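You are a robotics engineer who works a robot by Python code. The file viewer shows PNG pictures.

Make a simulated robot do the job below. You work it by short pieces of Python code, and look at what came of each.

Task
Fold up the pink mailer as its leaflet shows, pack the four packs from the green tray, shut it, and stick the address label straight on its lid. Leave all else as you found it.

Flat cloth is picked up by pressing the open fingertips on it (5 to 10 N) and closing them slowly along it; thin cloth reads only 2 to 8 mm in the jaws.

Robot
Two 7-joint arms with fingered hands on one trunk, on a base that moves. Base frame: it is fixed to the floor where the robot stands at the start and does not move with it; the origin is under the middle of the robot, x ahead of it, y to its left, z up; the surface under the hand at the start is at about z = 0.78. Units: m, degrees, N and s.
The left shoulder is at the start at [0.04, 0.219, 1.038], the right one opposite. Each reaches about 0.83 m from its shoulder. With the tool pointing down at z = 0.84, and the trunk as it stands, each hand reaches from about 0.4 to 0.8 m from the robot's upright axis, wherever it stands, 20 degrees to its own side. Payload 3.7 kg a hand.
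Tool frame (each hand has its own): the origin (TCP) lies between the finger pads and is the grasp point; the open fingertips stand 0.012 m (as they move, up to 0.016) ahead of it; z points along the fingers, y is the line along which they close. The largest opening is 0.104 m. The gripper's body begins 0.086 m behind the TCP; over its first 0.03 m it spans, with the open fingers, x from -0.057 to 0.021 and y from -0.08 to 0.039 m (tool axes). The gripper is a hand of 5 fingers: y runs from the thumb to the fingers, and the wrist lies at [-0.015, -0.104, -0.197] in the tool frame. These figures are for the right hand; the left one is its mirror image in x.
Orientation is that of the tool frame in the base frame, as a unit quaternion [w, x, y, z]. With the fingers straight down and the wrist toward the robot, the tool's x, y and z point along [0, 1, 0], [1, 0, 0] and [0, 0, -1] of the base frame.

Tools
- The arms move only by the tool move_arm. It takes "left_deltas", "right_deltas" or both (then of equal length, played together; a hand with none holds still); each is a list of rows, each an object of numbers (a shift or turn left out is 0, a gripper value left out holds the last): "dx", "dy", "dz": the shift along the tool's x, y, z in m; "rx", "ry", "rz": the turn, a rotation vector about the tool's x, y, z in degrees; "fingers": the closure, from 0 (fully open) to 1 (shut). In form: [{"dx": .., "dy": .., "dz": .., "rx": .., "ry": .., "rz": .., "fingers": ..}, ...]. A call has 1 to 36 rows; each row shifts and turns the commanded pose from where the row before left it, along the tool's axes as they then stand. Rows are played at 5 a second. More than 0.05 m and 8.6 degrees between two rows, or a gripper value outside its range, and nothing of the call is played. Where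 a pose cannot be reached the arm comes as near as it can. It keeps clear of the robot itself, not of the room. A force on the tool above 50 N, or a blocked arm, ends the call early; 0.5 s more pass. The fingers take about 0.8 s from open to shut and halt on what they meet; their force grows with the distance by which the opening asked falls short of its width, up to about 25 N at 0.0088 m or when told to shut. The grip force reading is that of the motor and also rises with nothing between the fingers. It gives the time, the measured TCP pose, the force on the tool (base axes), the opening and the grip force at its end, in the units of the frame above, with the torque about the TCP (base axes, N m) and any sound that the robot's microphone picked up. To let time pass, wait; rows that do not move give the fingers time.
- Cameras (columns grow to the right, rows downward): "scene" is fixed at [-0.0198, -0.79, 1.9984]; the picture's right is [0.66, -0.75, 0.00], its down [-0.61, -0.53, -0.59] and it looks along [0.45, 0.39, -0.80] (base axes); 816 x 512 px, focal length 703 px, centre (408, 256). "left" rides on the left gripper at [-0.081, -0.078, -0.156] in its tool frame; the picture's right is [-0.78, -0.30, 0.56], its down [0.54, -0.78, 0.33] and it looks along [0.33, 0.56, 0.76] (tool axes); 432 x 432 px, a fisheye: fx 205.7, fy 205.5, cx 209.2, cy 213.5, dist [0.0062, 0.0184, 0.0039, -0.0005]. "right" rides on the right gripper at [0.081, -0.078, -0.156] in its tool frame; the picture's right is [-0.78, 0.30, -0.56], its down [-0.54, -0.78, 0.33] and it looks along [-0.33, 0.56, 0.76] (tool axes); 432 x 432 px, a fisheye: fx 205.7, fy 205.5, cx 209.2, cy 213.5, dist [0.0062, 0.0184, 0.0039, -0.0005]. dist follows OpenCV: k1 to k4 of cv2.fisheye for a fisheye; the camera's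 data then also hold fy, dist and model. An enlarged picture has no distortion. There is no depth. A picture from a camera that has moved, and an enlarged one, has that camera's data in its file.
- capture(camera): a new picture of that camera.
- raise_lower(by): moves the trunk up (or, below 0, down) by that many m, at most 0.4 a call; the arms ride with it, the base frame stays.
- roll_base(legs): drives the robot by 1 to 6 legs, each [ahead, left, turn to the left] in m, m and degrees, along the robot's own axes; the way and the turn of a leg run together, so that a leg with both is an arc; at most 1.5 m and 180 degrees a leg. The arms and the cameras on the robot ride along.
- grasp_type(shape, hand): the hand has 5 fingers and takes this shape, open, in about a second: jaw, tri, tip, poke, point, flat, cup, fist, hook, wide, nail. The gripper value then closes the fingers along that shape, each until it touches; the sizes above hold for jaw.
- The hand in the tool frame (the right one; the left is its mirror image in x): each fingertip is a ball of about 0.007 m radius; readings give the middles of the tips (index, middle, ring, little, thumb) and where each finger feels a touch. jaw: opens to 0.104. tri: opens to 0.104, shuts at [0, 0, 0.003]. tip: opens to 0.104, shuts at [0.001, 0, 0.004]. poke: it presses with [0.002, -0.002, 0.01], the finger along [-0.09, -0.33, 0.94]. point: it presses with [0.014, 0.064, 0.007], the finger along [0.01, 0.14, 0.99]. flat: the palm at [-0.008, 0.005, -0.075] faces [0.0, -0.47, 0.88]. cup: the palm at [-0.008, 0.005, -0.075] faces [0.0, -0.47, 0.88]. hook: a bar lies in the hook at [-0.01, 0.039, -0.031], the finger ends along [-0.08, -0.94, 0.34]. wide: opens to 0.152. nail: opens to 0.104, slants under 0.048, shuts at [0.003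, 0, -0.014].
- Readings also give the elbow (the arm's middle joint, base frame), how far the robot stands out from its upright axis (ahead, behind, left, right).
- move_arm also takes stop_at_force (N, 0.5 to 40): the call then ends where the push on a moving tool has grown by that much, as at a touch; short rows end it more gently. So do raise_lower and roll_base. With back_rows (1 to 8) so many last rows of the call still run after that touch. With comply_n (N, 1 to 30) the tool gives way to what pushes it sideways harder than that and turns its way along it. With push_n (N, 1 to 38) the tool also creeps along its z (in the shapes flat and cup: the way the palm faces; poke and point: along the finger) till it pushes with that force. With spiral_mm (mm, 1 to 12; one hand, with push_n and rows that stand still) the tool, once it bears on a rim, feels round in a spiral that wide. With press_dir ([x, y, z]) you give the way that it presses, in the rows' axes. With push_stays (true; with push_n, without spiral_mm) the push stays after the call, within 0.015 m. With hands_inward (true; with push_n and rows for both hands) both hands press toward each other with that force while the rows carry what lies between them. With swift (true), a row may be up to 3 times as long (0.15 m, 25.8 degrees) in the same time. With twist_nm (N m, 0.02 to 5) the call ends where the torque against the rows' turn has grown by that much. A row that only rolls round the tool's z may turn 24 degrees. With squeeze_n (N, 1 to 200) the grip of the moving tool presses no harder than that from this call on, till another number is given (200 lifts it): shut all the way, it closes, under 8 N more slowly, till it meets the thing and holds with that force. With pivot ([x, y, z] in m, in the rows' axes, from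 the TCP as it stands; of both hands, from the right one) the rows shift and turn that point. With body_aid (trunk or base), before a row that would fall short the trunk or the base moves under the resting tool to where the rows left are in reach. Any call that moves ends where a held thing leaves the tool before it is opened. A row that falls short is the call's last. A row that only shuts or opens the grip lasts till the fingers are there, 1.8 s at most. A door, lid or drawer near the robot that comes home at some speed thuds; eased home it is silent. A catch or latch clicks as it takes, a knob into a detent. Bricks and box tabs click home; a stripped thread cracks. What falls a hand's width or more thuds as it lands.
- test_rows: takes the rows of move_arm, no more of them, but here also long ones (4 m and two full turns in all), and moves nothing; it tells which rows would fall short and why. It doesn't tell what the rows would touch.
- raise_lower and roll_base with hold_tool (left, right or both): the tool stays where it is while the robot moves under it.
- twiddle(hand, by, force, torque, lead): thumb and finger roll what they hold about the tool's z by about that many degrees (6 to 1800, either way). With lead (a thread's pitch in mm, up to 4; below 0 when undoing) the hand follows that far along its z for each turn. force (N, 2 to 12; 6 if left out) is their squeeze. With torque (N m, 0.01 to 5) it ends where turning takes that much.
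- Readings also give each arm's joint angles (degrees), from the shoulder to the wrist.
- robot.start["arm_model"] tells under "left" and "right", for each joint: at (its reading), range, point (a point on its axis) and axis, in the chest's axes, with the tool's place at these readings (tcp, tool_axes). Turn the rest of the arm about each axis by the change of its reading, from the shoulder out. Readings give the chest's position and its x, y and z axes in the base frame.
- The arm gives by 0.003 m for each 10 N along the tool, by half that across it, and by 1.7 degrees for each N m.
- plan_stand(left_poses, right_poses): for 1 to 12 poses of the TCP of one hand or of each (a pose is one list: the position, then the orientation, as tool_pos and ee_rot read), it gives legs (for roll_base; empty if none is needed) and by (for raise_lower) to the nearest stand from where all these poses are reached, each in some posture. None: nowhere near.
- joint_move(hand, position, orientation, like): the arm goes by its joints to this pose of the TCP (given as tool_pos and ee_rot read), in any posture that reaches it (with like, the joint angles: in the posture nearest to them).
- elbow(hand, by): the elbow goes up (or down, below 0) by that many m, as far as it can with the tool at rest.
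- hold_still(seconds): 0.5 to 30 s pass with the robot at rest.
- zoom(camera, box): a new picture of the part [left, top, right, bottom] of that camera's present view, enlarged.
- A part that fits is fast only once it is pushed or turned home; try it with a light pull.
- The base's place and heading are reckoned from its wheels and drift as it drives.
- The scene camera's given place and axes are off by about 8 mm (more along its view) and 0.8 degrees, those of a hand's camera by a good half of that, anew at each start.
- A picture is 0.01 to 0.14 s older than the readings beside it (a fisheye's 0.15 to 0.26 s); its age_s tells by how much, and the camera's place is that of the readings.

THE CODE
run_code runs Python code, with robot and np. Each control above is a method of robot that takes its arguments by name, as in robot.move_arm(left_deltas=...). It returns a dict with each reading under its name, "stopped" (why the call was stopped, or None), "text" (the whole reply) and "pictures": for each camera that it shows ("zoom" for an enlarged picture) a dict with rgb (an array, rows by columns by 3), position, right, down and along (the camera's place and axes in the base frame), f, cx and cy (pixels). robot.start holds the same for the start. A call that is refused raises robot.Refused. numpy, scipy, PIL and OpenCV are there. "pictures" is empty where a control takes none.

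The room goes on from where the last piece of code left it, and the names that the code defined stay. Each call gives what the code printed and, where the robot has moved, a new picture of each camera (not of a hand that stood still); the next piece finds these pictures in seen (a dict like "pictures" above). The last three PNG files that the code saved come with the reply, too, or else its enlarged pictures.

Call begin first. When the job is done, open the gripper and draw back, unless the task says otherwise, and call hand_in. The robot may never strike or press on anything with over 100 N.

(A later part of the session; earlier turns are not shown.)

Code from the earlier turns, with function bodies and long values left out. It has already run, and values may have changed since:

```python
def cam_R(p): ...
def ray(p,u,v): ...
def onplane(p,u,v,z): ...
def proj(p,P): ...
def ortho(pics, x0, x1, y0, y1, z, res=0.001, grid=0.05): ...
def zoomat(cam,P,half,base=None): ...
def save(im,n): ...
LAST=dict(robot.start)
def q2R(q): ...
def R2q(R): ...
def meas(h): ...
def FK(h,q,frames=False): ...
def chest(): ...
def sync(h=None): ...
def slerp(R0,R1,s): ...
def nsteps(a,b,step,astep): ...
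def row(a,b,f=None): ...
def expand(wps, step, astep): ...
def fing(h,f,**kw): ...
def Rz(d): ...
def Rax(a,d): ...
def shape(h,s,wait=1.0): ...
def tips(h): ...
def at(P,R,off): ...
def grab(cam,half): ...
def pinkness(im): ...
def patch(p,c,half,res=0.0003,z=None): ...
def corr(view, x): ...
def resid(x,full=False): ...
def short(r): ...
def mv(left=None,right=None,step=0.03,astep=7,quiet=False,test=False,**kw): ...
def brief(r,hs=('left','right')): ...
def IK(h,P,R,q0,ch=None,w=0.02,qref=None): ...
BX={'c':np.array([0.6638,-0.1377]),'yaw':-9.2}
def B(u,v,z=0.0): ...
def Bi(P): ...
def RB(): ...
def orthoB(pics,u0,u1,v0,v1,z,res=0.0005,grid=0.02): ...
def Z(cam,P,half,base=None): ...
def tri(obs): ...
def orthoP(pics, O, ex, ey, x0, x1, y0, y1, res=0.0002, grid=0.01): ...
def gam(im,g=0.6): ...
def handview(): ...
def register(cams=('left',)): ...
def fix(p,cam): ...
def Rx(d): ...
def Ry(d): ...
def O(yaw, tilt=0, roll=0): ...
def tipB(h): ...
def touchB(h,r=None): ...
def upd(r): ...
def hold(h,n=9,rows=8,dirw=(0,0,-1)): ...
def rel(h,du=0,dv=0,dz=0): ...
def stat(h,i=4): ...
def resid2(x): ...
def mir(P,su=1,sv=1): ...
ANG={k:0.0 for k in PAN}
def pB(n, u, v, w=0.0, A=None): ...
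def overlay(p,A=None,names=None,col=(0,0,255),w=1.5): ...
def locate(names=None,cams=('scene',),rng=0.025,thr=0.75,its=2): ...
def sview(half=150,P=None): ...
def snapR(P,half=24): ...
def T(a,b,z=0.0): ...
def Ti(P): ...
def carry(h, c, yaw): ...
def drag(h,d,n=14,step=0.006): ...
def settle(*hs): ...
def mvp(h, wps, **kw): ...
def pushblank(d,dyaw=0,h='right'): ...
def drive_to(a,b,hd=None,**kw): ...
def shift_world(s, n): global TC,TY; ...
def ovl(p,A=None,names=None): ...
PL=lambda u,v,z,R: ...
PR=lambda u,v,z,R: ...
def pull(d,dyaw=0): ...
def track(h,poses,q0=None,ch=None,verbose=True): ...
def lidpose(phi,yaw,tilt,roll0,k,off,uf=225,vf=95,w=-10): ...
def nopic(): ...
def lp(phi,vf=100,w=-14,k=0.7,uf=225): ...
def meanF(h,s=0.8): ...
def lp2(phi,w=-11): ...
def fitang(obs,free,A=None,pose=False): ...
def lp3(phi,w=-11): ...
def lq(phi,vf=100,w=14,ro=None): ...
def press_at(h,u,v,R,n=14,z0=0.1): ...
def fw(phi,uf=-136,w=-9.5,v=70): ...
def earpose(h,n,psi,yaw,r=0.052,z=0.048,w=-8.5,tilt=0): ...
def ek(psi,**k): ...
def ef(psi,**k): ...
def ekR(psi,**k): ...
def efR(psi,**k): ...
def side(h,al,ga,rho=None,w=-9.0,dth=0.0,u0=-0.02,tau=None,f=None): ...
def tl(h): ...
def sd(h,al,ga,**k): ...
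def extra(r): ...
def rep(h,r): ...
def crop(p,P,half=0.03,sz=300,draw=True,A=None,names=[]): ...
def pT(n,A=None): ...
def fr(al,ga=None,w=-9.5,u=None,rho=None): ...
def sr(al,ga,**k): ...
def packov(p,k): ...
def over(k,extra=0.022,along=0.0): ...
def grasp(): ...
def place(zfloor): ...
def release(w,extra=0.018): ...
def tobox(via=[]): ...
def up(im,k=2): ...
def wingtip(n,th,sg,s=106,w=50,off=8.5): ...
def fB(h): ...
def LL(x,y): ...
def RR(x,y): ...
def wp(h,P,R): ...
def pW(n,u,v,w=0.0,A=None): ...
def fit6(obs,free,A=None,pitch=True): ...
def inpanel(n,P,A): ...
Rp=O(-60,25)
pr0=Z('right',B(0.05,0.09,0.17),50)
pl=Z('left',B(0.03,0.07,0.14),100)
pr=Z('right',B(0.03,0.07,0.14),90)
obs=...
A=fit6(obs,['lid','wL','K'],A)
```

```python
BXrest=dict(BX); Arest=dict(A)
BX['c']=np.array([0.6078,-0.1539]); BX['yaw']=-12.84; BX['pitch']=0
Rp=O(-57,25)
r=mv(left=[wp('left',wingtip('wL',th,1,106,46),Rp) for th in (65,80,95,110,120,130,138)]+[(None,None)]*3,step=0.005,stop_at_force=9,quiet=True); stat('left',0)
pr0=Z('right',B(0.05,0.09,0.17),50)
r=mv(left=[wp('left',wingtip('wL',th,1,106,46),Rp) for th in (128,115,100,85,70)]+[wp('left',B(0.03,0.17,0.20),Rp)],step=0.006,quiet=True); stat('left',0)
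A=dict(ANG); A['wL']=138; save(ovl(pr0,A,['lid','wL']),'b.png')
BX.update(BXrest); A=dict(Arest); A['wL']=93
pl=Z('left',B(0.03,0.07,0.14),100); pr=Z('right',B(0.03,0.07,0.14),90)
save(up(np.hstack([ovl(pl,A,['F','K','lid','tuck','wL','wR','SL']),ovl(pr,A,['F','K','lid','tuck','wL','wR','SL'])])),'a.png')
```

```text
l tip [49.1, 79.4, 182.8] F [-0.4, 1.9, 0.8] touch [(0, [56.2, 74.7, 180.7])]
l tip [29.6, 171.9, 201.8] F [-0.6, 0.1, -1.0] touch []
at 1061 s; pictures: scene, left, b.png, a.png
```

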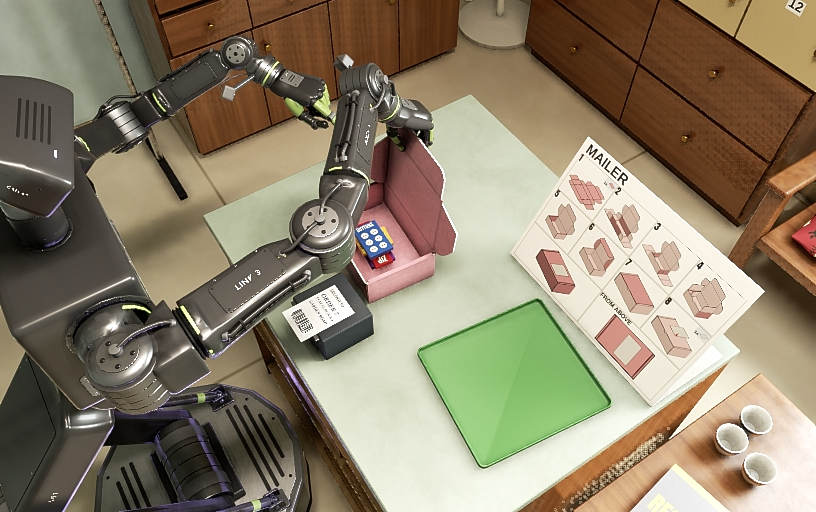

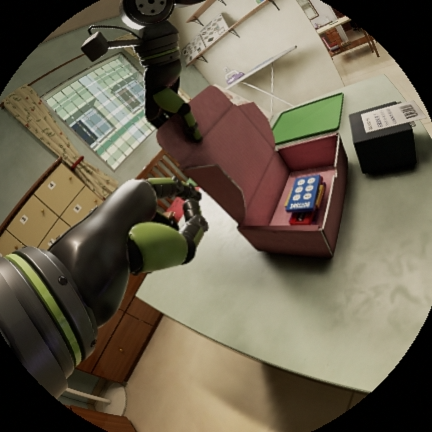

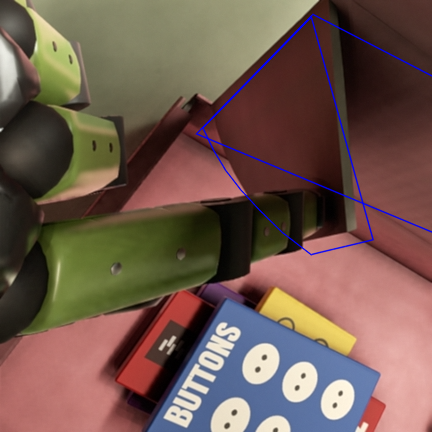

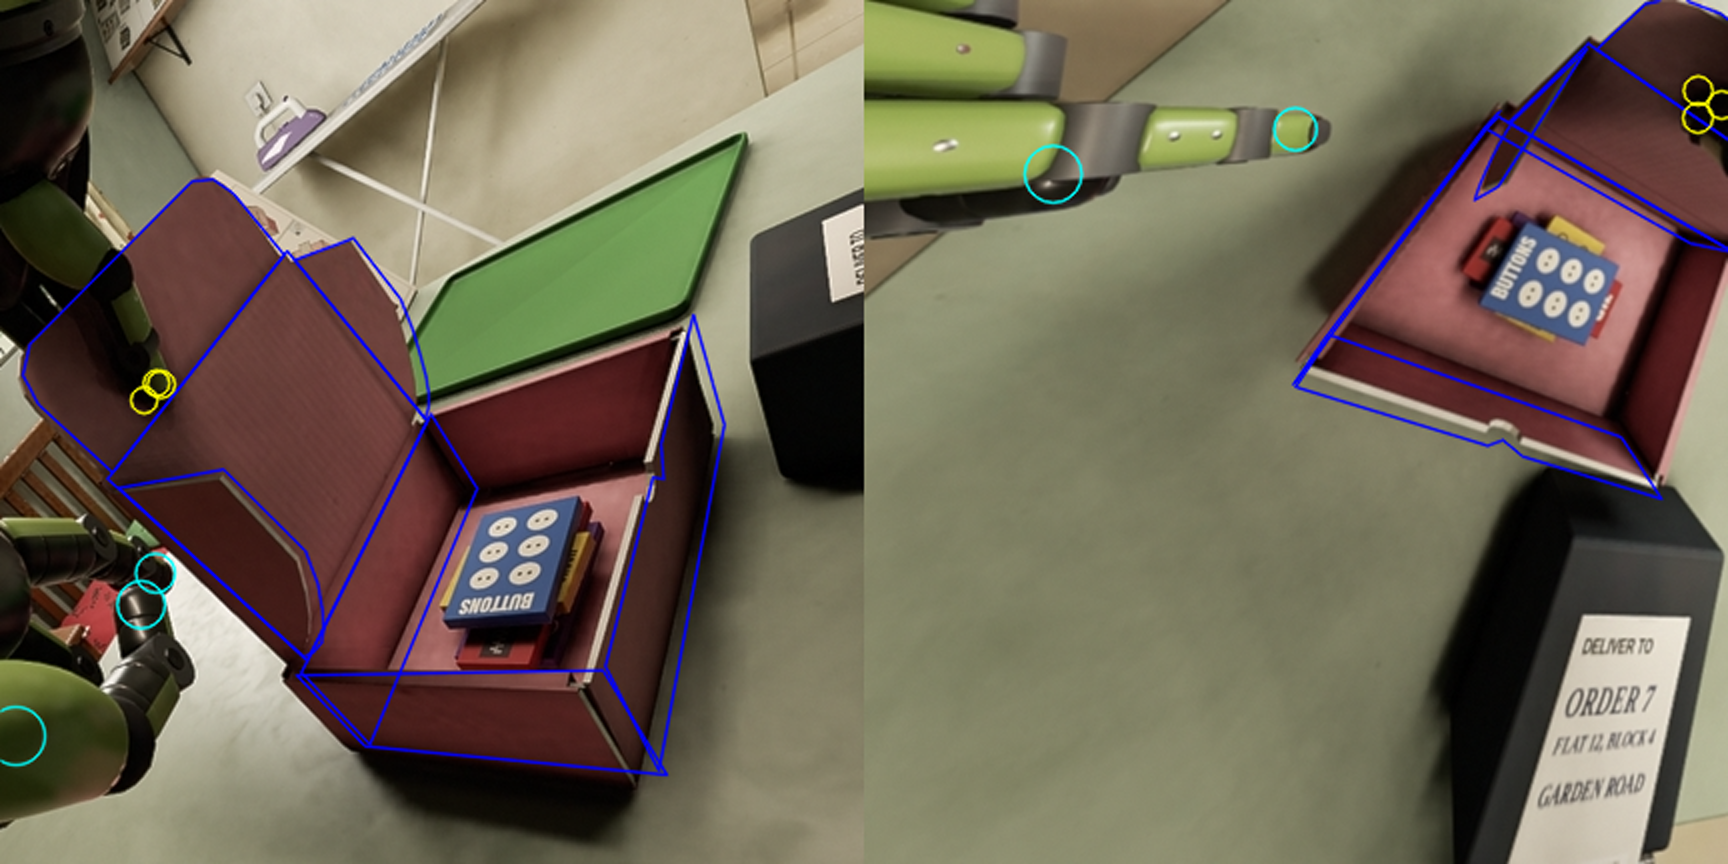

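```python
r=mv(right=[(None,None,0.9),(None,None,0.8),(None,None,0.65),(None,None,0.45),(None,None)],quiet=True)
BX['pitch']=0
r=mv(right=[rel('right',0,0,0.085)],step=0.012,quiet=True)
r=mv(left=[(B(-0.07,0.17,0.22),O(-35,10))],right=[(B(-0.03,-0.05,0.34),O(5,15),0.2)],step=0.025,quiet=True)
r=mv(right=[(B(-0.07,-0.17,0.24),O(35,10))],step=0.025,quiet=True)
shape('left','jaw',0); shape('right','point',1.0); settle('left','right')
A['wL']=92
pl=Z('left',B(0.03,0.0,0.14),100); pr=Z('right',B(0.03,0.0,0.14),100)
save(up(np.hstack([ovl(pl,A,['F','K','lid','tuck','wL','wR']),ovl(pr,A,['F','K','lid','tuck','wL','wR'])])),'a.png')
```

```text
at 1075 s; pictures: scene, right, left, a.png
```

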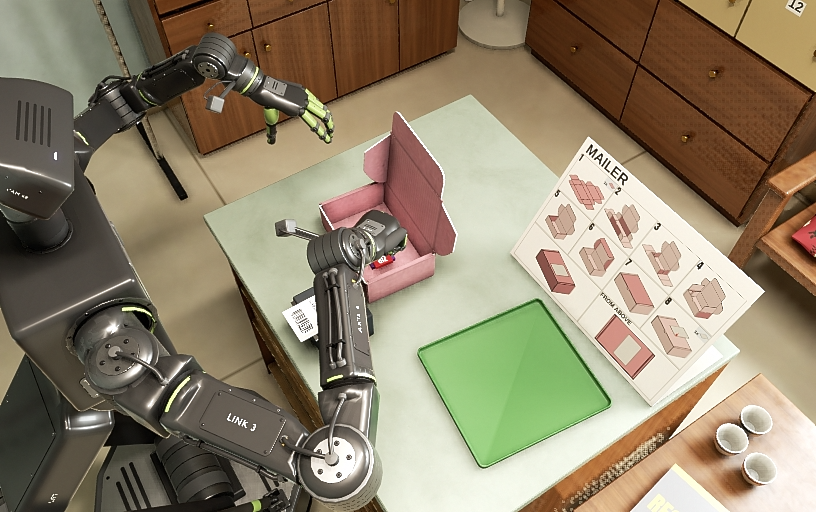

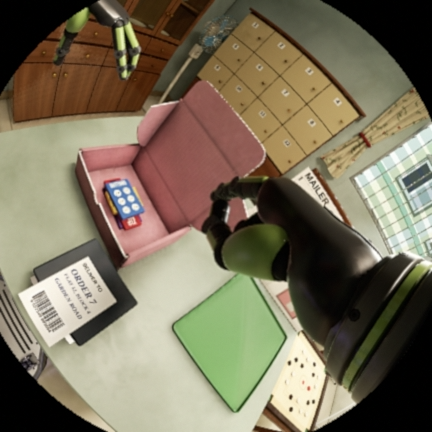

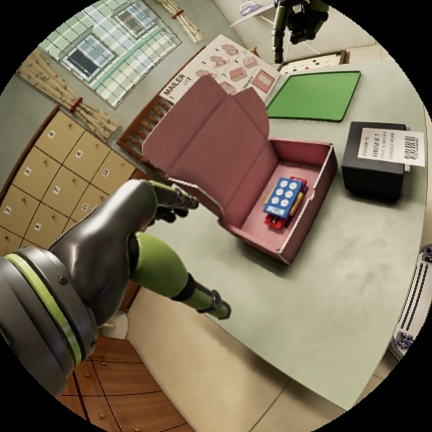

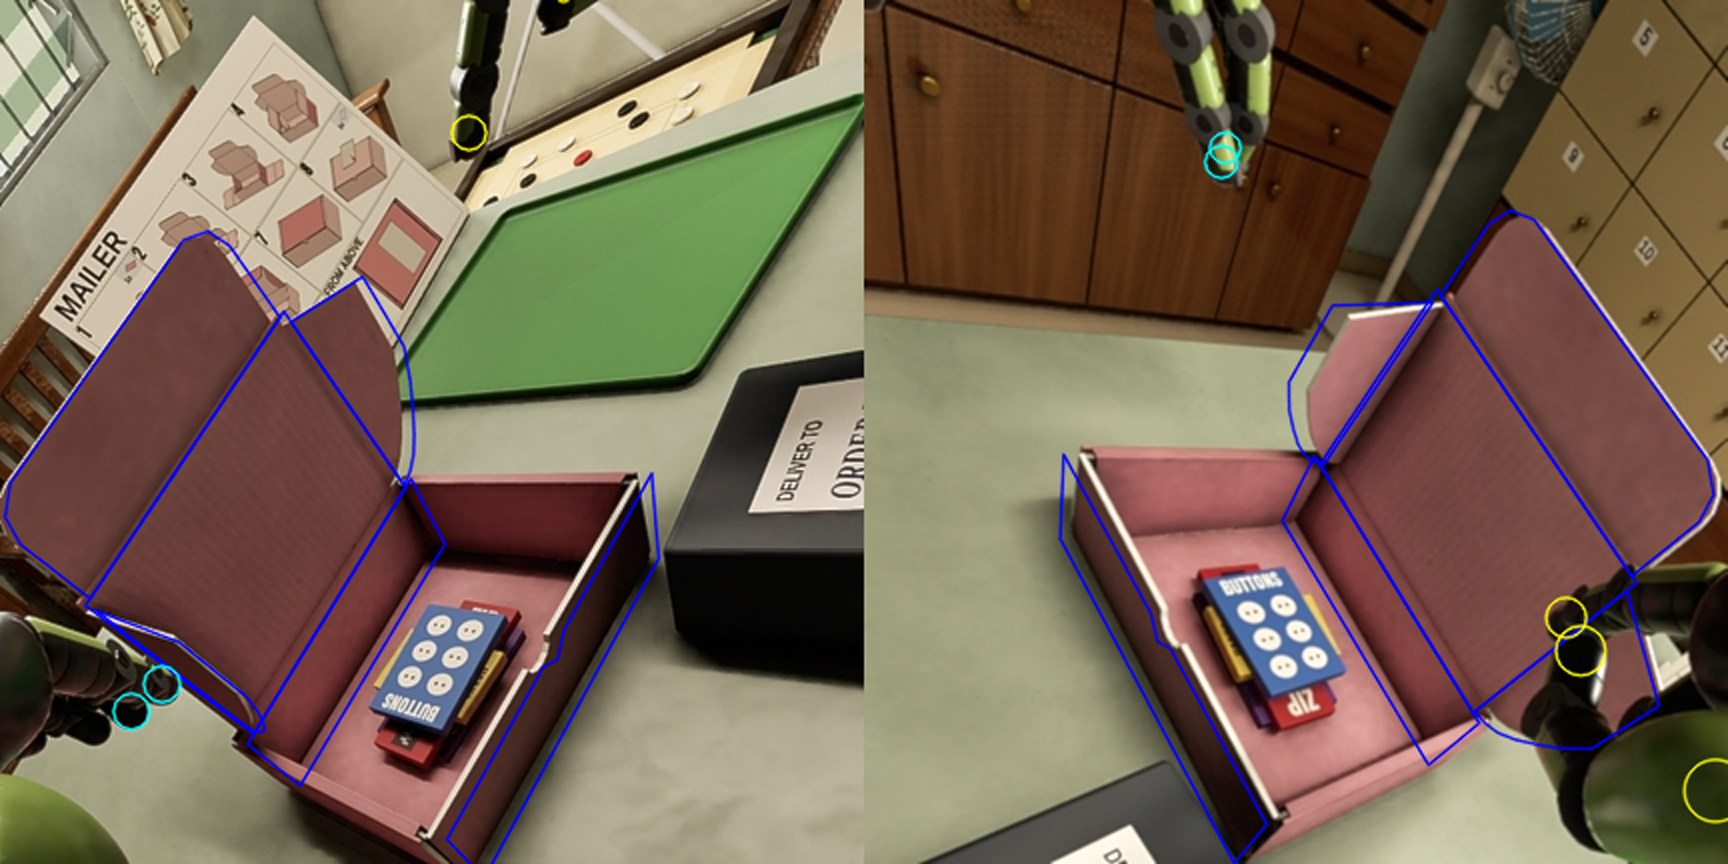

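```python
obs=[(pl,'wR',262,-166,1.5,*LL(356,279)),(pl,'K',146,-112.5,0,*LL(397,483)),(pl,'K',146,112.5,0,*LL(240,736)),(pl,'F',-146,112.5,0,*LL(429,836)),(pl,'F',-146,-112.5,0,*LL(635,480)),(pl,'lid',291,104.5,0,*LL(80,600)),
 (pl,'wL',262,166,0,*LL(174,635)),
 (pr,'lid',291,104.5,0,*RR(1450,295)),(pr,'K',146,-112.5,0,*RR(1487,716)),(pr,'F',-146,112.5,0,*RR(1081,456)),(pr,'F',-146,-112.5,0,*RR(1276,815)),(pr,'wL',262,166,0,*RR(1349,317)),(pr,'wL',210,166,0,*RR(1308,392))]
A=fit6(obs,['lid','wL','K','F'],A,pitch=False); ANG.update(A)
save(up(np.hstack([ovl(pl,A,['F','K','lid','tuck','wL','wR']),ovl(pr,A,['F','K','lid','tuck','wL','wR'])])),'a.png')
print(np.round(Ti(BX['c']),3),[np.round(Ti(B(-0.078,v)),3) for v in (-0.118,-0.05)])
```

```text
{'lid': -16.5, 'wL': 97.1, 'K': 100.5, 'F': 75.6} res [-0.3, 1.3, 1.6, -2.2, -3.1, 2.0, 0.5, 0.0, 1.0, -0.4, -0.8, 2.1, 0.6, 0.4, -0.7, 0.1, 1.6, 1.9, 1.1, -0.8, 0.3, 0.8, 0.5, 0.3, -0.4, -0.3] [ 0.6209 -0.1477] yaw -20.37 pitch 0.0
[0.289 0.293] [array([0.2  , 0.403]), array([0.206, 0.335])]
at 1075 s; pictures: a.png
```

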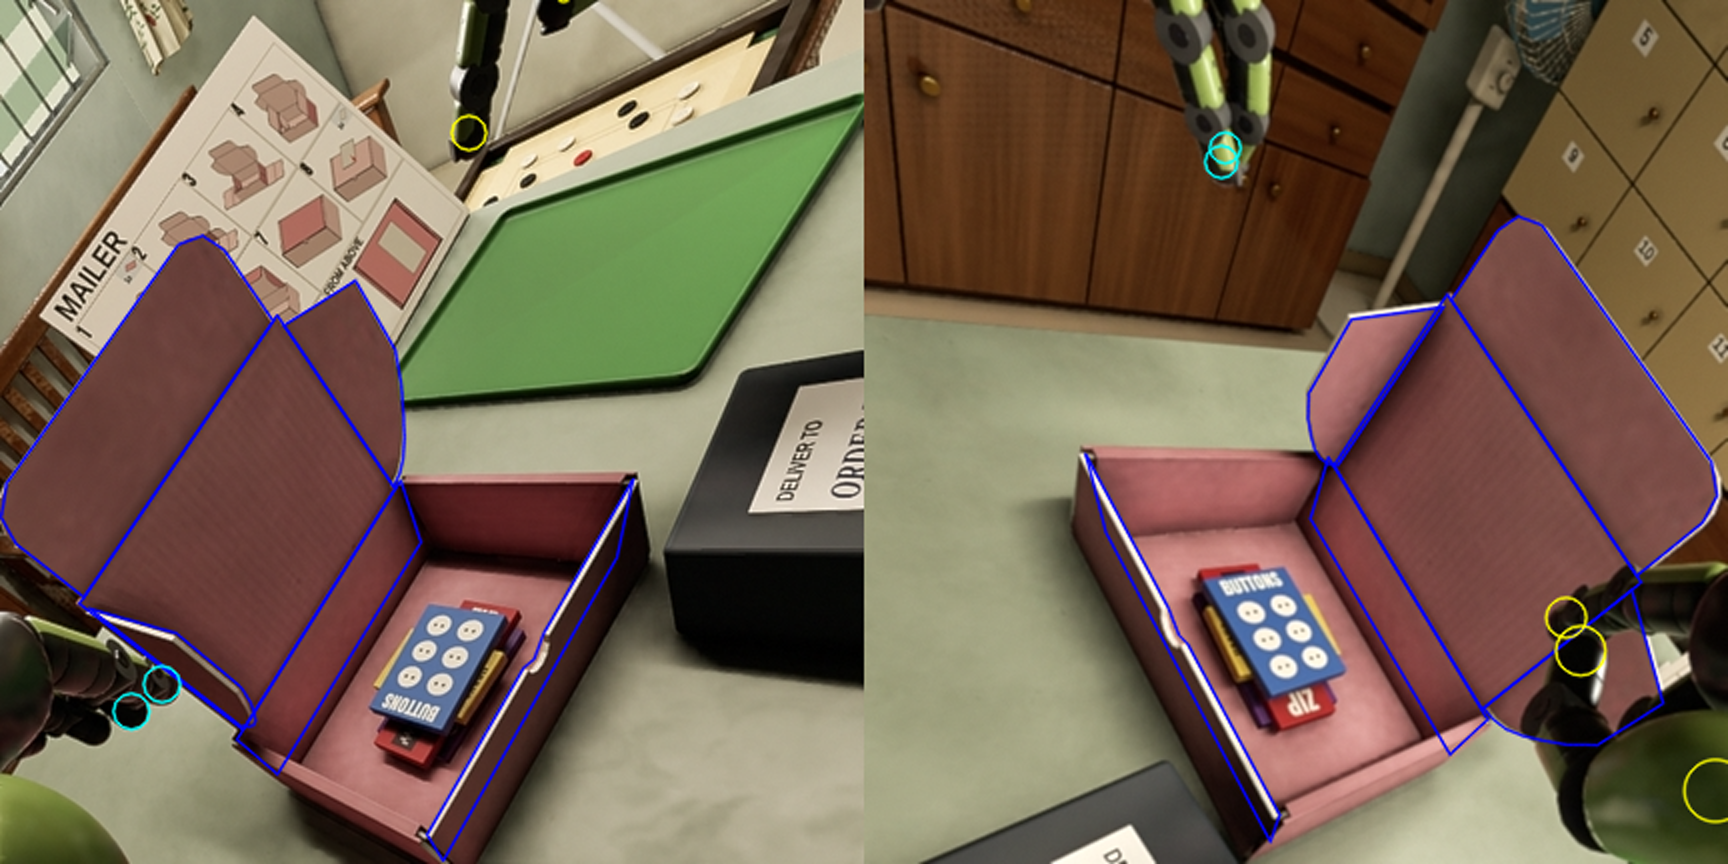

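```python
A['F']=87.3; A['K']=88
A=fit6(obs+[(pl,'base',-75,-116,-1.5,*LL(650,552)),(pr,'base',-75,116,-1.5,*RR(1073,530))],['lid','wL','K'],A,pitch=False); ANG.update(A)
tl_=-(90-(A['K']+A['lid']))
Rh=O(-3,tl_); Ph=pW('tuck',301,-45,0); print(tl_,np.round(Bi(Ph),3))
pathH=[(B(-0.04,0.0,0.33),O(0,20)),(Ph+[0,0,0.085],O(-3,8)),(Ph+[0,0,0.04]-Rh[:,2]*0.0,Rh),(Ph,Rh)]
Rp=O(57,25)
track('left',pathH)
track('right',[wp('right',wingtip('wR',0,-1,106,100,20)+[0,0,0.03],Rp)]+[wp('right',wingtip('wR',th,-1),Rp) for th in (0,45,90,135)])
r=mvp('right',[wp('right',B(0.03,-0.23,0.27),Rp),wp('right',wingtip('wR',0,-1,106,100,20)+[0,0,0.03],Rp)],step=0.03)
r=mvp('left',[(p_,R_,0.35) for p_,R_ in pathH[:3]],step=0.025)
if not r['bad']: r=mv(left=[(Ph,Rh,0.55)],step=0.005,stop_at_force=3)
if not r['bad']:
    r=mv(left=[(None,None,0.7),(None,None,0.8),(None,None,0.88),(None,None,0.94),(None,None,1.0),(None,None),(None,None),(None,None)],quiet=True,squeeze_n=200)
    print(LAST['left_finger_gap'],LAST['left_grip_force'],tl('left'),fB('left'))
    r=mv(left=[rel('left',-0.003,0,-0.001),(None,None),(None,None)],quiet=True); print(fB('left'))
pl=Z('left',B(0.03,-0.06,0.14),100); pr=Z('right',B(0.03,-0.06,0.14),100)
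save(up(np.hstack([ovl(pl,A,['F','K','lid','tuck','wL','wR']),ovl(pr,A,['F','K','lid','tuck','wL','wR'])])),'a.png')
```

```text
{'lid': -5.4, 'wL': 97.8, 'K': 89.3} res [-0.5, -0.3, 1.7, -3.2, -3.1, 1.8, 0.3, -0.8, 1.0, -2.7, -1.3, 1.5, 0.7, -0.8, -0.8, -1.4, 1.8, 1.6, 0.8, -2.6, 1.1, 0.3, 0.7, -0.5, -0.4, -0.8, -0.3, 3.8, -0.5, 2.0] [ 0.6071 -0.1428] yaw -20.27 pitch 0.0
-6.131373059566002 [ 0.092 -0.045  0.227]
[103  25 -82 112  50 -90  80] err 0 mm 0 d elbow [-0.25  0.3   0.43] wrist [-0.21  0.02  0.48]
[ 97   4 -75  63  55 -78  50] err 0 mm 0 d elbow [-0.22  0.19  0.41] wrist [-0.04 -0.02  0.49]
[ 96  -4 -73  44  62 -81  38] err 0 mm 0 d elbow [-0.21  0.15  0.4 ] wrist [ 0.01 -0.03  0.47]
[ 91  -2 -74  48  60 -79  40] err 0 mm 0 d elbow [-0.21  0.16  0.37] wrist [ 0.01 -0.03  0.43]
[ 51  42 -27  73  94 -65 -47] err 0 mm 0 d elbow [-0.27 -0.46  0.23] wrist [ 0.   -0.42  0.31]
[ 46  38 -26  79  87 -60 -42] err 0 mm 0 d elbow [-0.28 -0.45  0.2 ] wrist [-0.01 -0.37  0.29]
[ 40  42 -26  91  86 -58 -34] err 0 mm 0 d elbow [-0.3  -0.47  0.19] wrist [-0.05 -0.36  0.29]
[ 41  44 -31  98  82 -54 -26] err 0 mm 0 d elbow [-0.3  -0.47  0.19] wrist [-0.07 -0.33  0.29]
[ 45  40 -37  96  77 -51 -21] err 0 mm 0 d elbow [-0.28 -0.45  0.2 ] wrist [-0.06 -0.29  0.29]
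t=1086.1 stop=
 l p=[0.6782, -0.2179, 1.0052] err=[0.5, -1.1, -1.1] 0.2d F=[-0.4, 0.2, -0.1] gap=0.0467 grip=0.0 q=[93, -1, -77, 49, 63, -78, 42]
0.0059 25.0 [(0, [97.8, -50.4, 221.9]), (1, [95.7, -35.5, 223.3]), (2, [94.3, -17.9, 225.8]), (4, [94.2, -46.5, 225.8])] [-0.2, 0.3, 0.1]
[0.5, -0.7, 1.7]
at 1091 s; pictures: scene, right, left, a.png
```

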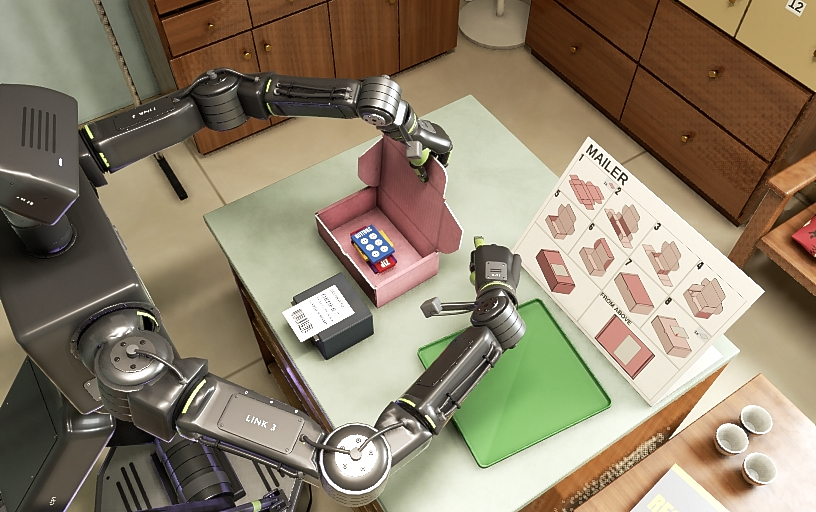

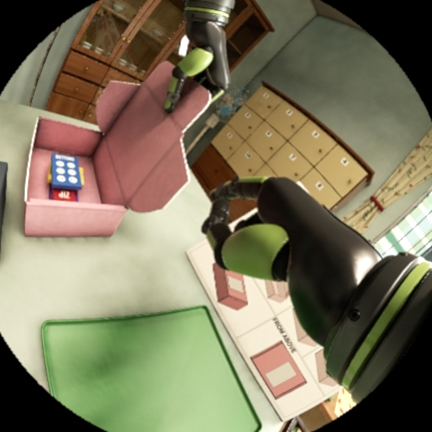

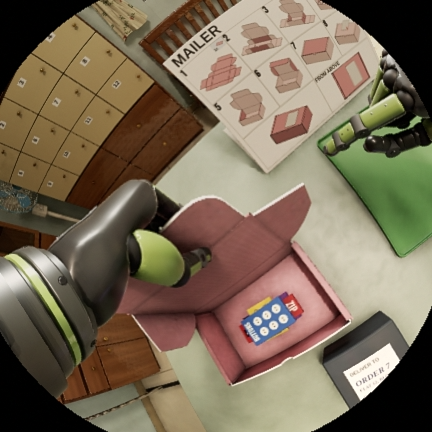

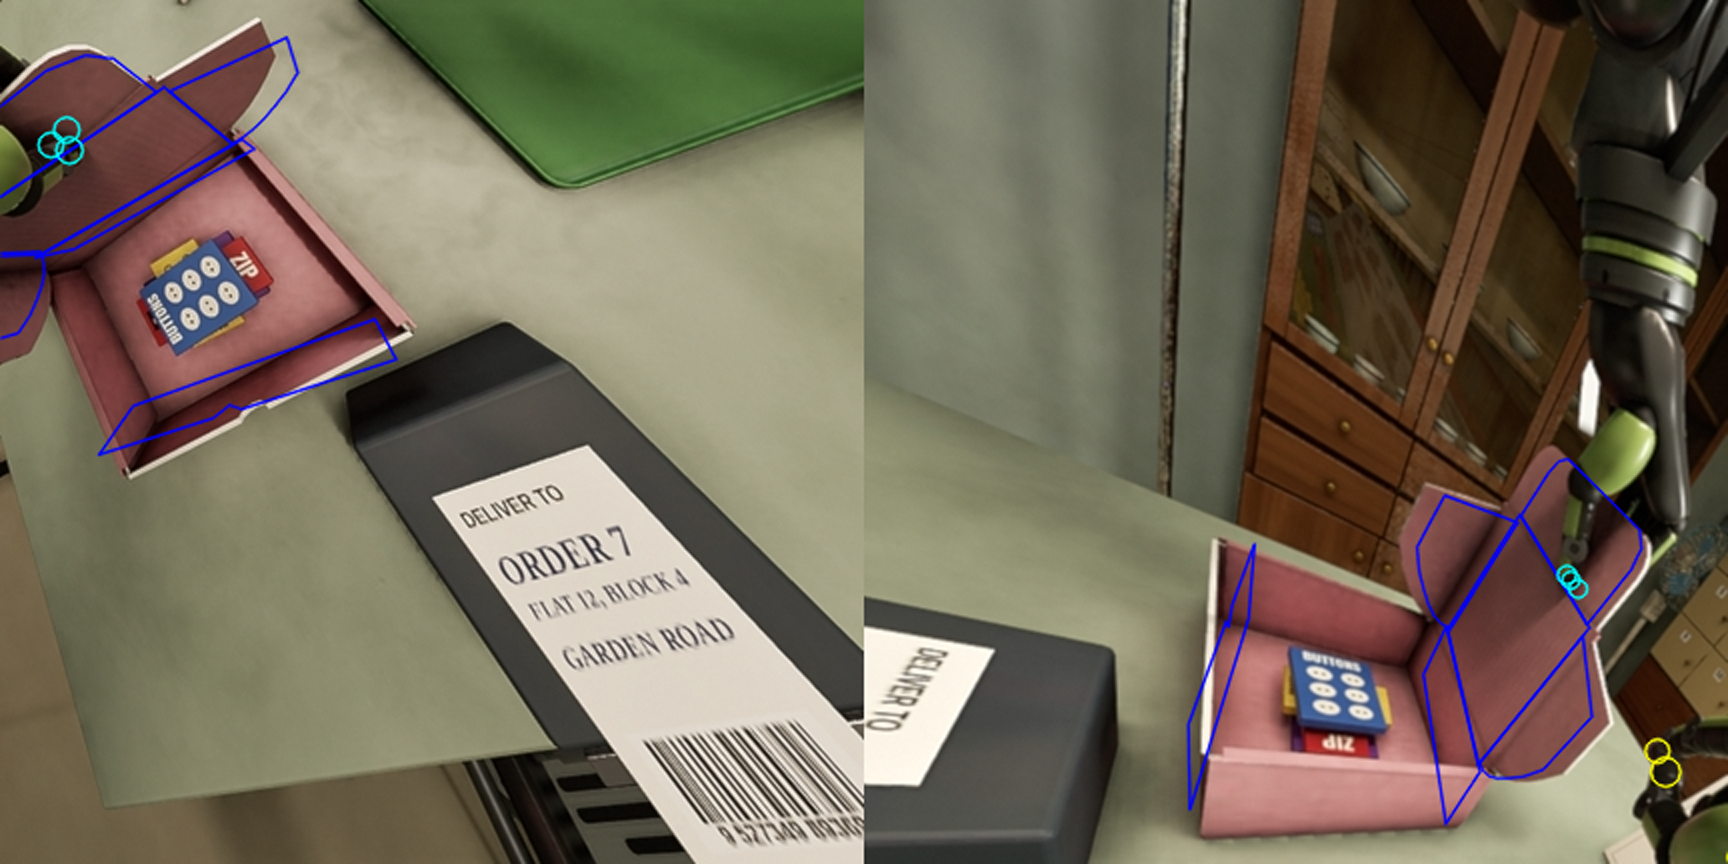

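```python
obs=[(pl,'wR',262,-166,0,*LL(259,20)),(pl,'lid',291,-104.5,0,*LL(153,78)),(pl,'K',146,-112.5,0,*LL(236,132)),(pl,'K',146,112.5,0,*LL(48,274)),(pl,'F',-146,112.5,0,*LL(130,476)),(pl,'F',-146,-112.5,0,*LL(411,331)),
 (pr,'F',-146,112.5,0,*RR(1215,542)),(pr,'F',-146,-112.5,0,*RR(1206,761)),(pr,'base',-75,-116,-1.5,*RR(1201,836)),(pr,'wL',262,166,0,*RR(1427,485)),(pr,'wR',262,-166,0,*RR(1611,722)),(pr,'lid',291,-104.5,0,*RR(1598,633))]
A=fit6(obs,['lid','wL','K'],A); ANG.update(A); BXrest=dict(BX); Arest=dict(A)
Rp=O(52,25)
r=mv(right=[wp('right',wingtip('wR',0,-1,106,80,18),Rp),wp('right',wingtip('wR',0,-1,106,52,16),Rp)],step=0.006,stop_at_force=2,quiet=True); stat('right',0)
if not r['bad']:
    for ths in ((0,10,20,30,40),(50,60,70)):
        r=mv(right=[wp('right',wingtip('wR',th,-1,106,52),Rp) for th in ths],step=0.005,stop_at_force=9,quiet=True); stat('right',0); print('  holder',fB('left'),tl('left'))
        if r['bad']: break
A=dict(ANG); A['wR']=55
pl=Z('left',B(0.05,-0.03,0.17),100); pr=Z('right',B(0.03,-0.06,0.14),100)
save(up(np.hstack([ovl(pl,A,['F','K','lid','tuck','wL','wR']),ovl(pr,A,['F','K','lid','tuck','wL','wR'])])),'a.png')
```

```text
{'lid': -8.3, 'wL': 98.6, 'K': 91.1} res [2.7, -1.6, -0.4, -1.8, 0.2, -1.4, -5.1, 2.7, -0.3, 3.7, 4.6, 1.4, 2.3, -1.9, 0.3, -6.7, 2.3, 4.0, -1.1, -1.3, -0.6, 0.1, 0.7, 0.2] [ 0.6002 -0.1505] yaw -13.51 pitch 0.0
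r tip [102.9, -156.0, 177.7] F [-0.0, 0.1, 1.0] touch []
r tip [59.3, -150.6, 181.5] F [1.4, -0.7, 0.8] touch [(0, [48.8, -154.5, 191.0])]
  holder [-2.0, -0.3, 1.1] [(0, [88.1, -50.5, 223.9]), (1, [91.0, -35.7, 224.7]), (2, [93.8, -18.8, 226.7]), (3, [99.2, -5.5, 238.0]), (4, [86.3, -45.8, 225.0])]
r tip [38.0, -131.9, 183.3] F [1.2, -1.6, 0.2] touch [(0, [37.3, -126.4, 188.0])]
  holder [-1.8, 2.5, 1.9] [(0, [89.2, -49.3, 222.5]), (1, [91.4, -36.7, 222.7]), (2, [95.5, -20.8, 224.6]), (3, [99.8, -4.6, 237.0]), (4, [86.7, -45.8, 224.7])]
at 1099 s; pictures: scene, right, a.png
```

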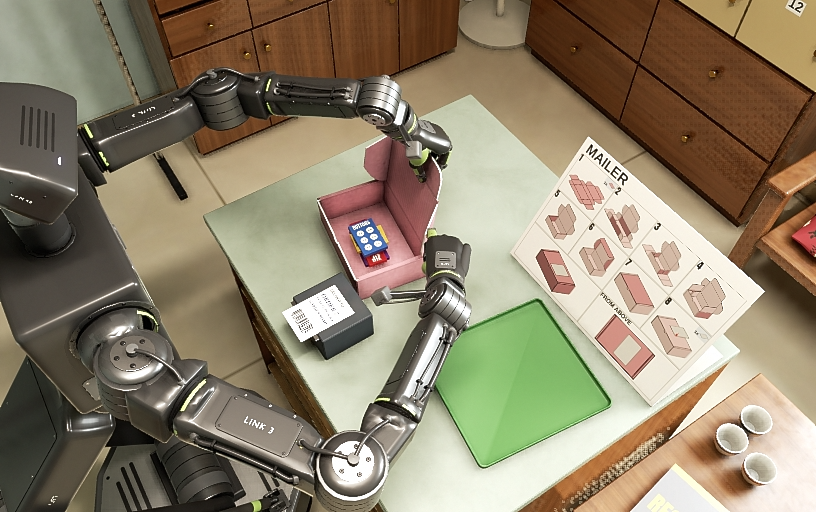

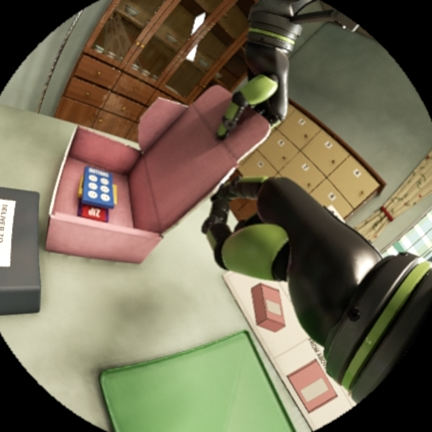

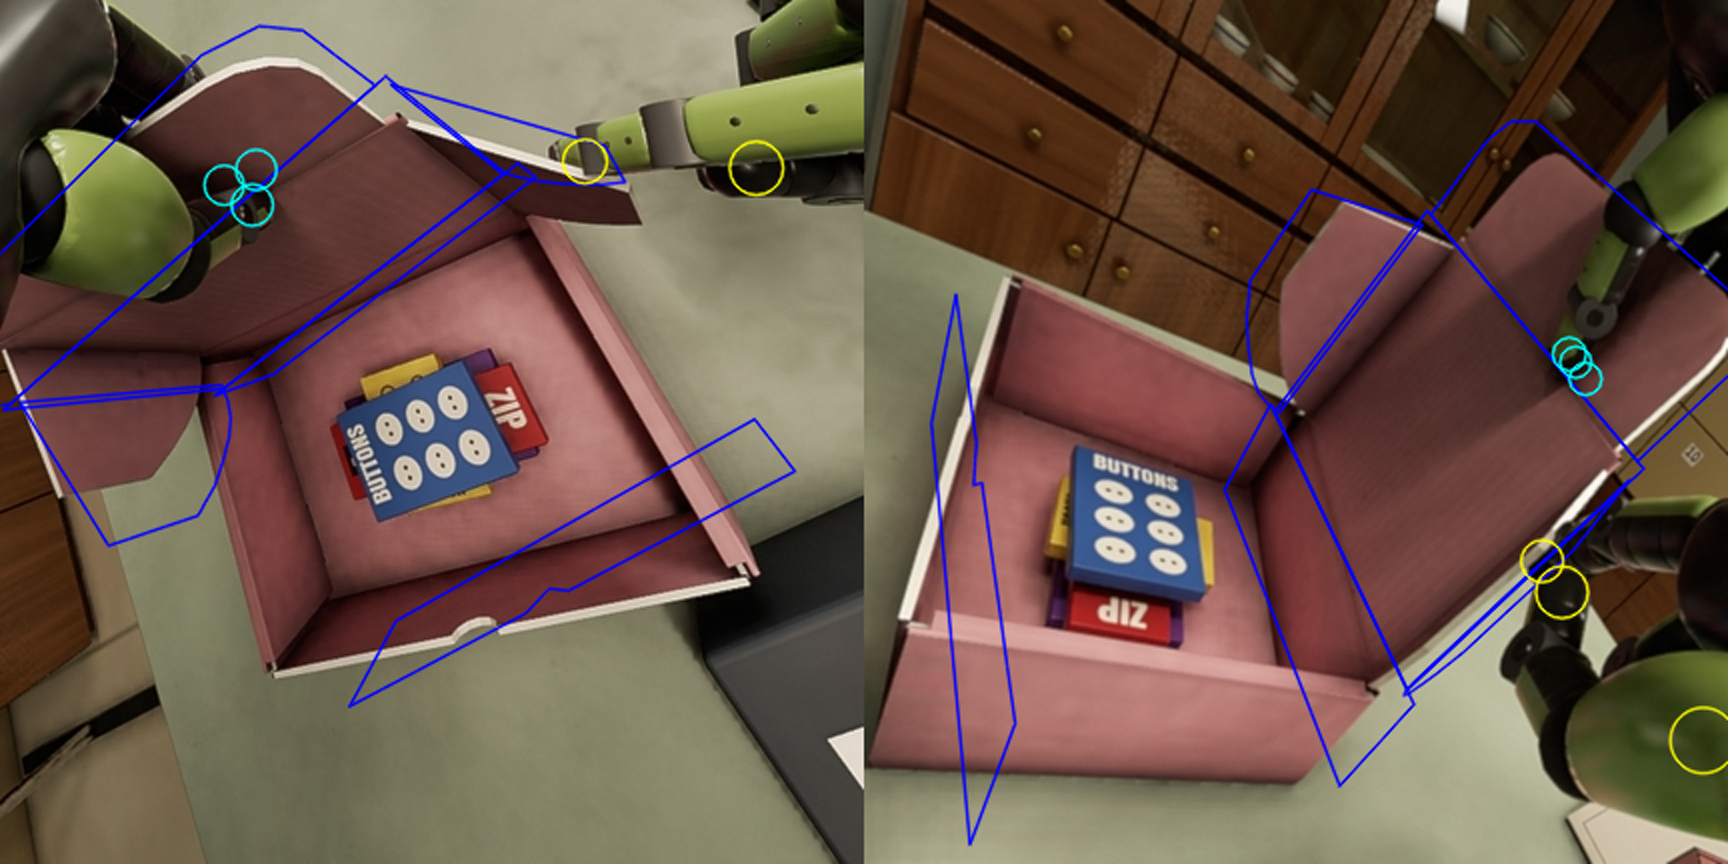

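```python
obs=[(pl,'wR',262,-166,0,*LL(625,185)),(pl,'wR',210,-166,1.5,*LL(641,223)),(pl,'lid',291,-104.5,0,*LL(400,117)),(pl,'F',-146,112.5,0,*LL(273,675)),(pl,'F',-146,-112.5,0,*LL(748,581)),(pl,'wL',262,166,0,*LL(61,496)),
 (pr,'F',-146,112.5,0,*RR(1008,280)),(pr,'F',-146,-112.5,0,*RR(903,620)),(pr,'base',-75,-116,-1.5,*RR(870,765)),(pr,'base',75,-116,-1.5,*RR(1298,782)),(pr,'wL',262,166,0,*RR(1345,203)),(pr,'K',146,112.5,0,*RR(1301,410)),(pr,'lid',291,-104.5,0,*RR(1620,462))]
A=fit6(obs,['lid','wL','K','wR'],A); ANG.update(A); print(inpanel('wR',tips('right')[0],A),[np.round(Ti(B(-0.078,v)),3) for v in (-0.118,-0.05)])
BXload=dict(BX)
Rp=O(60,25)
lev=float(-inpanel('wR',tips('right')[0],A)[1]-104.5); print(lev); lev=min(max(lev,43),48)
for ths in ((62,70,80,90),(100,108,115)):
    r=mv(right=[wp('right',wingtip('wR',th,-1,106,lev),Rp) for th in ths],step=0.005,stop_at_force=9,quiet=True); stat('right',0); print('  holder',fB('left'),tl('left'))
    if r['bad']: break
A=dict(ANG); A['wR']=115
pl=Z('left',B(0.05,-0.03,0.17),100); pr=Z('right',B(0.03,-0.06,0.14),100)
save(up(np.hstack([ovl(pl,A,['F','K','lid','tuck','wL','wR']),ovl(pr,A,['F','K','lid','tuck','wL','wR'])])),'a.png')
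```

```text
{'lid': -9.4, 'wL': 97.3, 'K': 89.7, 'wR': 42.1} res [1.4, -0.4, 1.8, 1.3, -1.2, -1.5, 1.2, 2.5, 2.0, 0.8, -1.3, 0.4, 1.0, -2.2, 1.6, -2.6, 1.7, -0.4, -0.3, 0.1, 1.6, -1.8, 1.2, 0.6, 0.0, -2.6] [ 0.6058 -0.1293] yaw -24.54 pitch -0.0
[ 253.3 -151.9   -6.1] [array([0.173, 0.382]), array([0.184, 0.315])]
47.400000000000006
r tip [44.8, -112.3, 185.9] F [0.8, -1.2, 0.1] touch [(0, [44.5, -105.6, 184.1])]
  holder [-1.0, 1.2, 2.5] [(0, [100.6, -54.1, 221.9]), (1, [100.7, -41.5, 223.6]), (2, [101.4, -22.7, 225.5]), (3, [102.1, -7.2, 237.3]), (4, [98.1, -50.9, 224.1])]
r tip [46.7, -92.5, 185.6] F [-0.2, -1.8, 0.0] touch [(0, [53.8, -86.2, 185.7])]
  holder [0.8, 2.9, 3.3] [(0, [101.0, -53.7, 222.5]), (1, [100.9, -39.8, 223.3]), (2, [102.2, -21.6, 224.8]), (3, [102.1, -5.5, 236.9]), (4, [98.1, -50.5, 224.0])]
at 1103 s; pictures: scene, right, a.png
```

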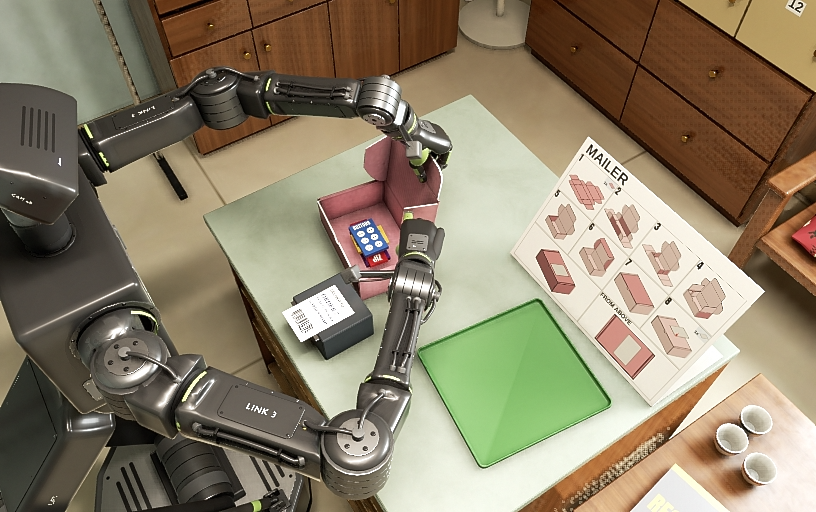

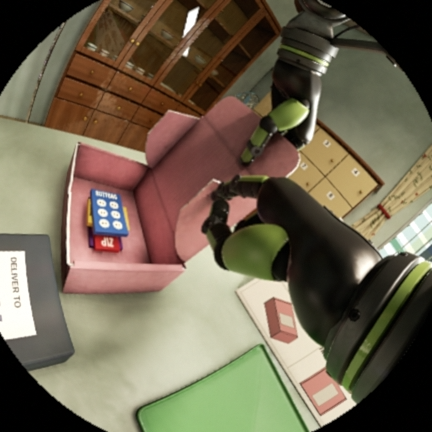

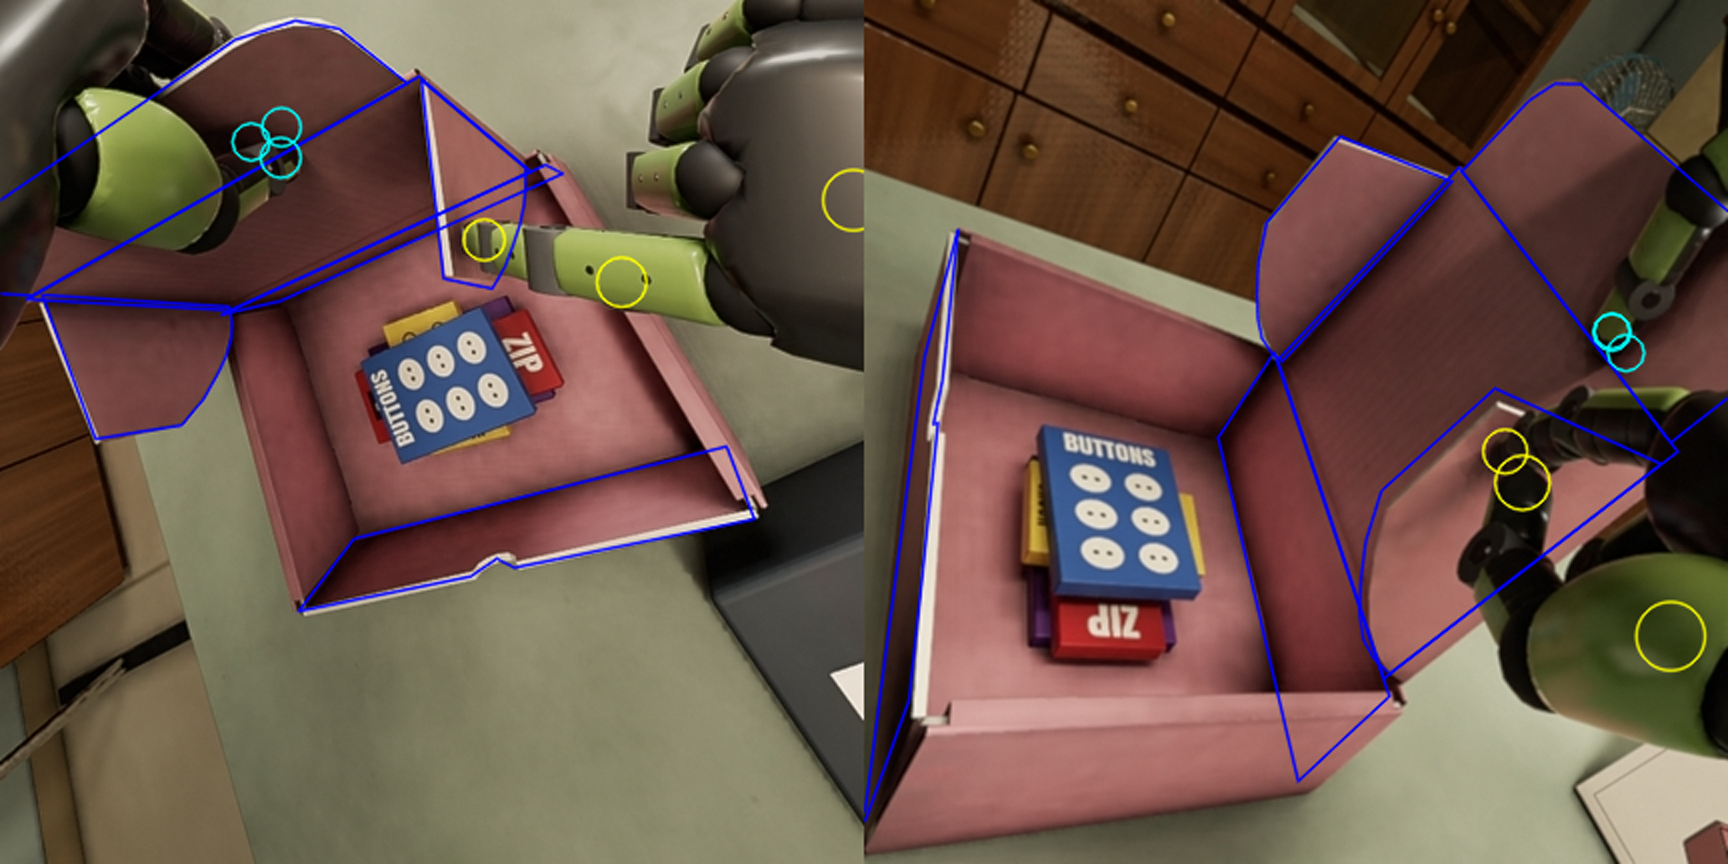

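```python
r=mv(right=[wp('right',wingtip('wR',th,-1,106,lev),Rp) for th in (122,130,136)]+[(None,None)]*3,step=0.004,stop_at_force=9,quiet=True); stat('right',0)
p0=Z('left',B(0.05,-0.09,0.17),50); A['wR']=136; save(ovl(p0,A,['lid','wR']),'b.png')
r=mv(right=[wp('right',wingtip('wR',th,-1,106,lev),Rp) for th in (128,115,100,85,70)]+[wp('right',B(0.03,-0.18,0.21),Rp)],step=0.006,quiet=True); stat('right',0)
A['wR']=94
pl=Z('left',B(0.05,-0.03,0.17),100); pr=Z('right',B(0.03,-0.06,0.14),100)
save(up(np.hstack([ovl(pl,A,[]),ovl(pr,A,[])])),'a.png')
```

```text
r tip [52.2, -76.9, 185.7] F [-0.0, -2.3, 1.6] touch [(0, [59.8, -71.7, 184.2])]
r tip [29.5, -180.5, 210.8] F [-0.5, -0.1, 0.2] touch []
at 1110 s; pictures: scene, right, left, b.png, a.png
```

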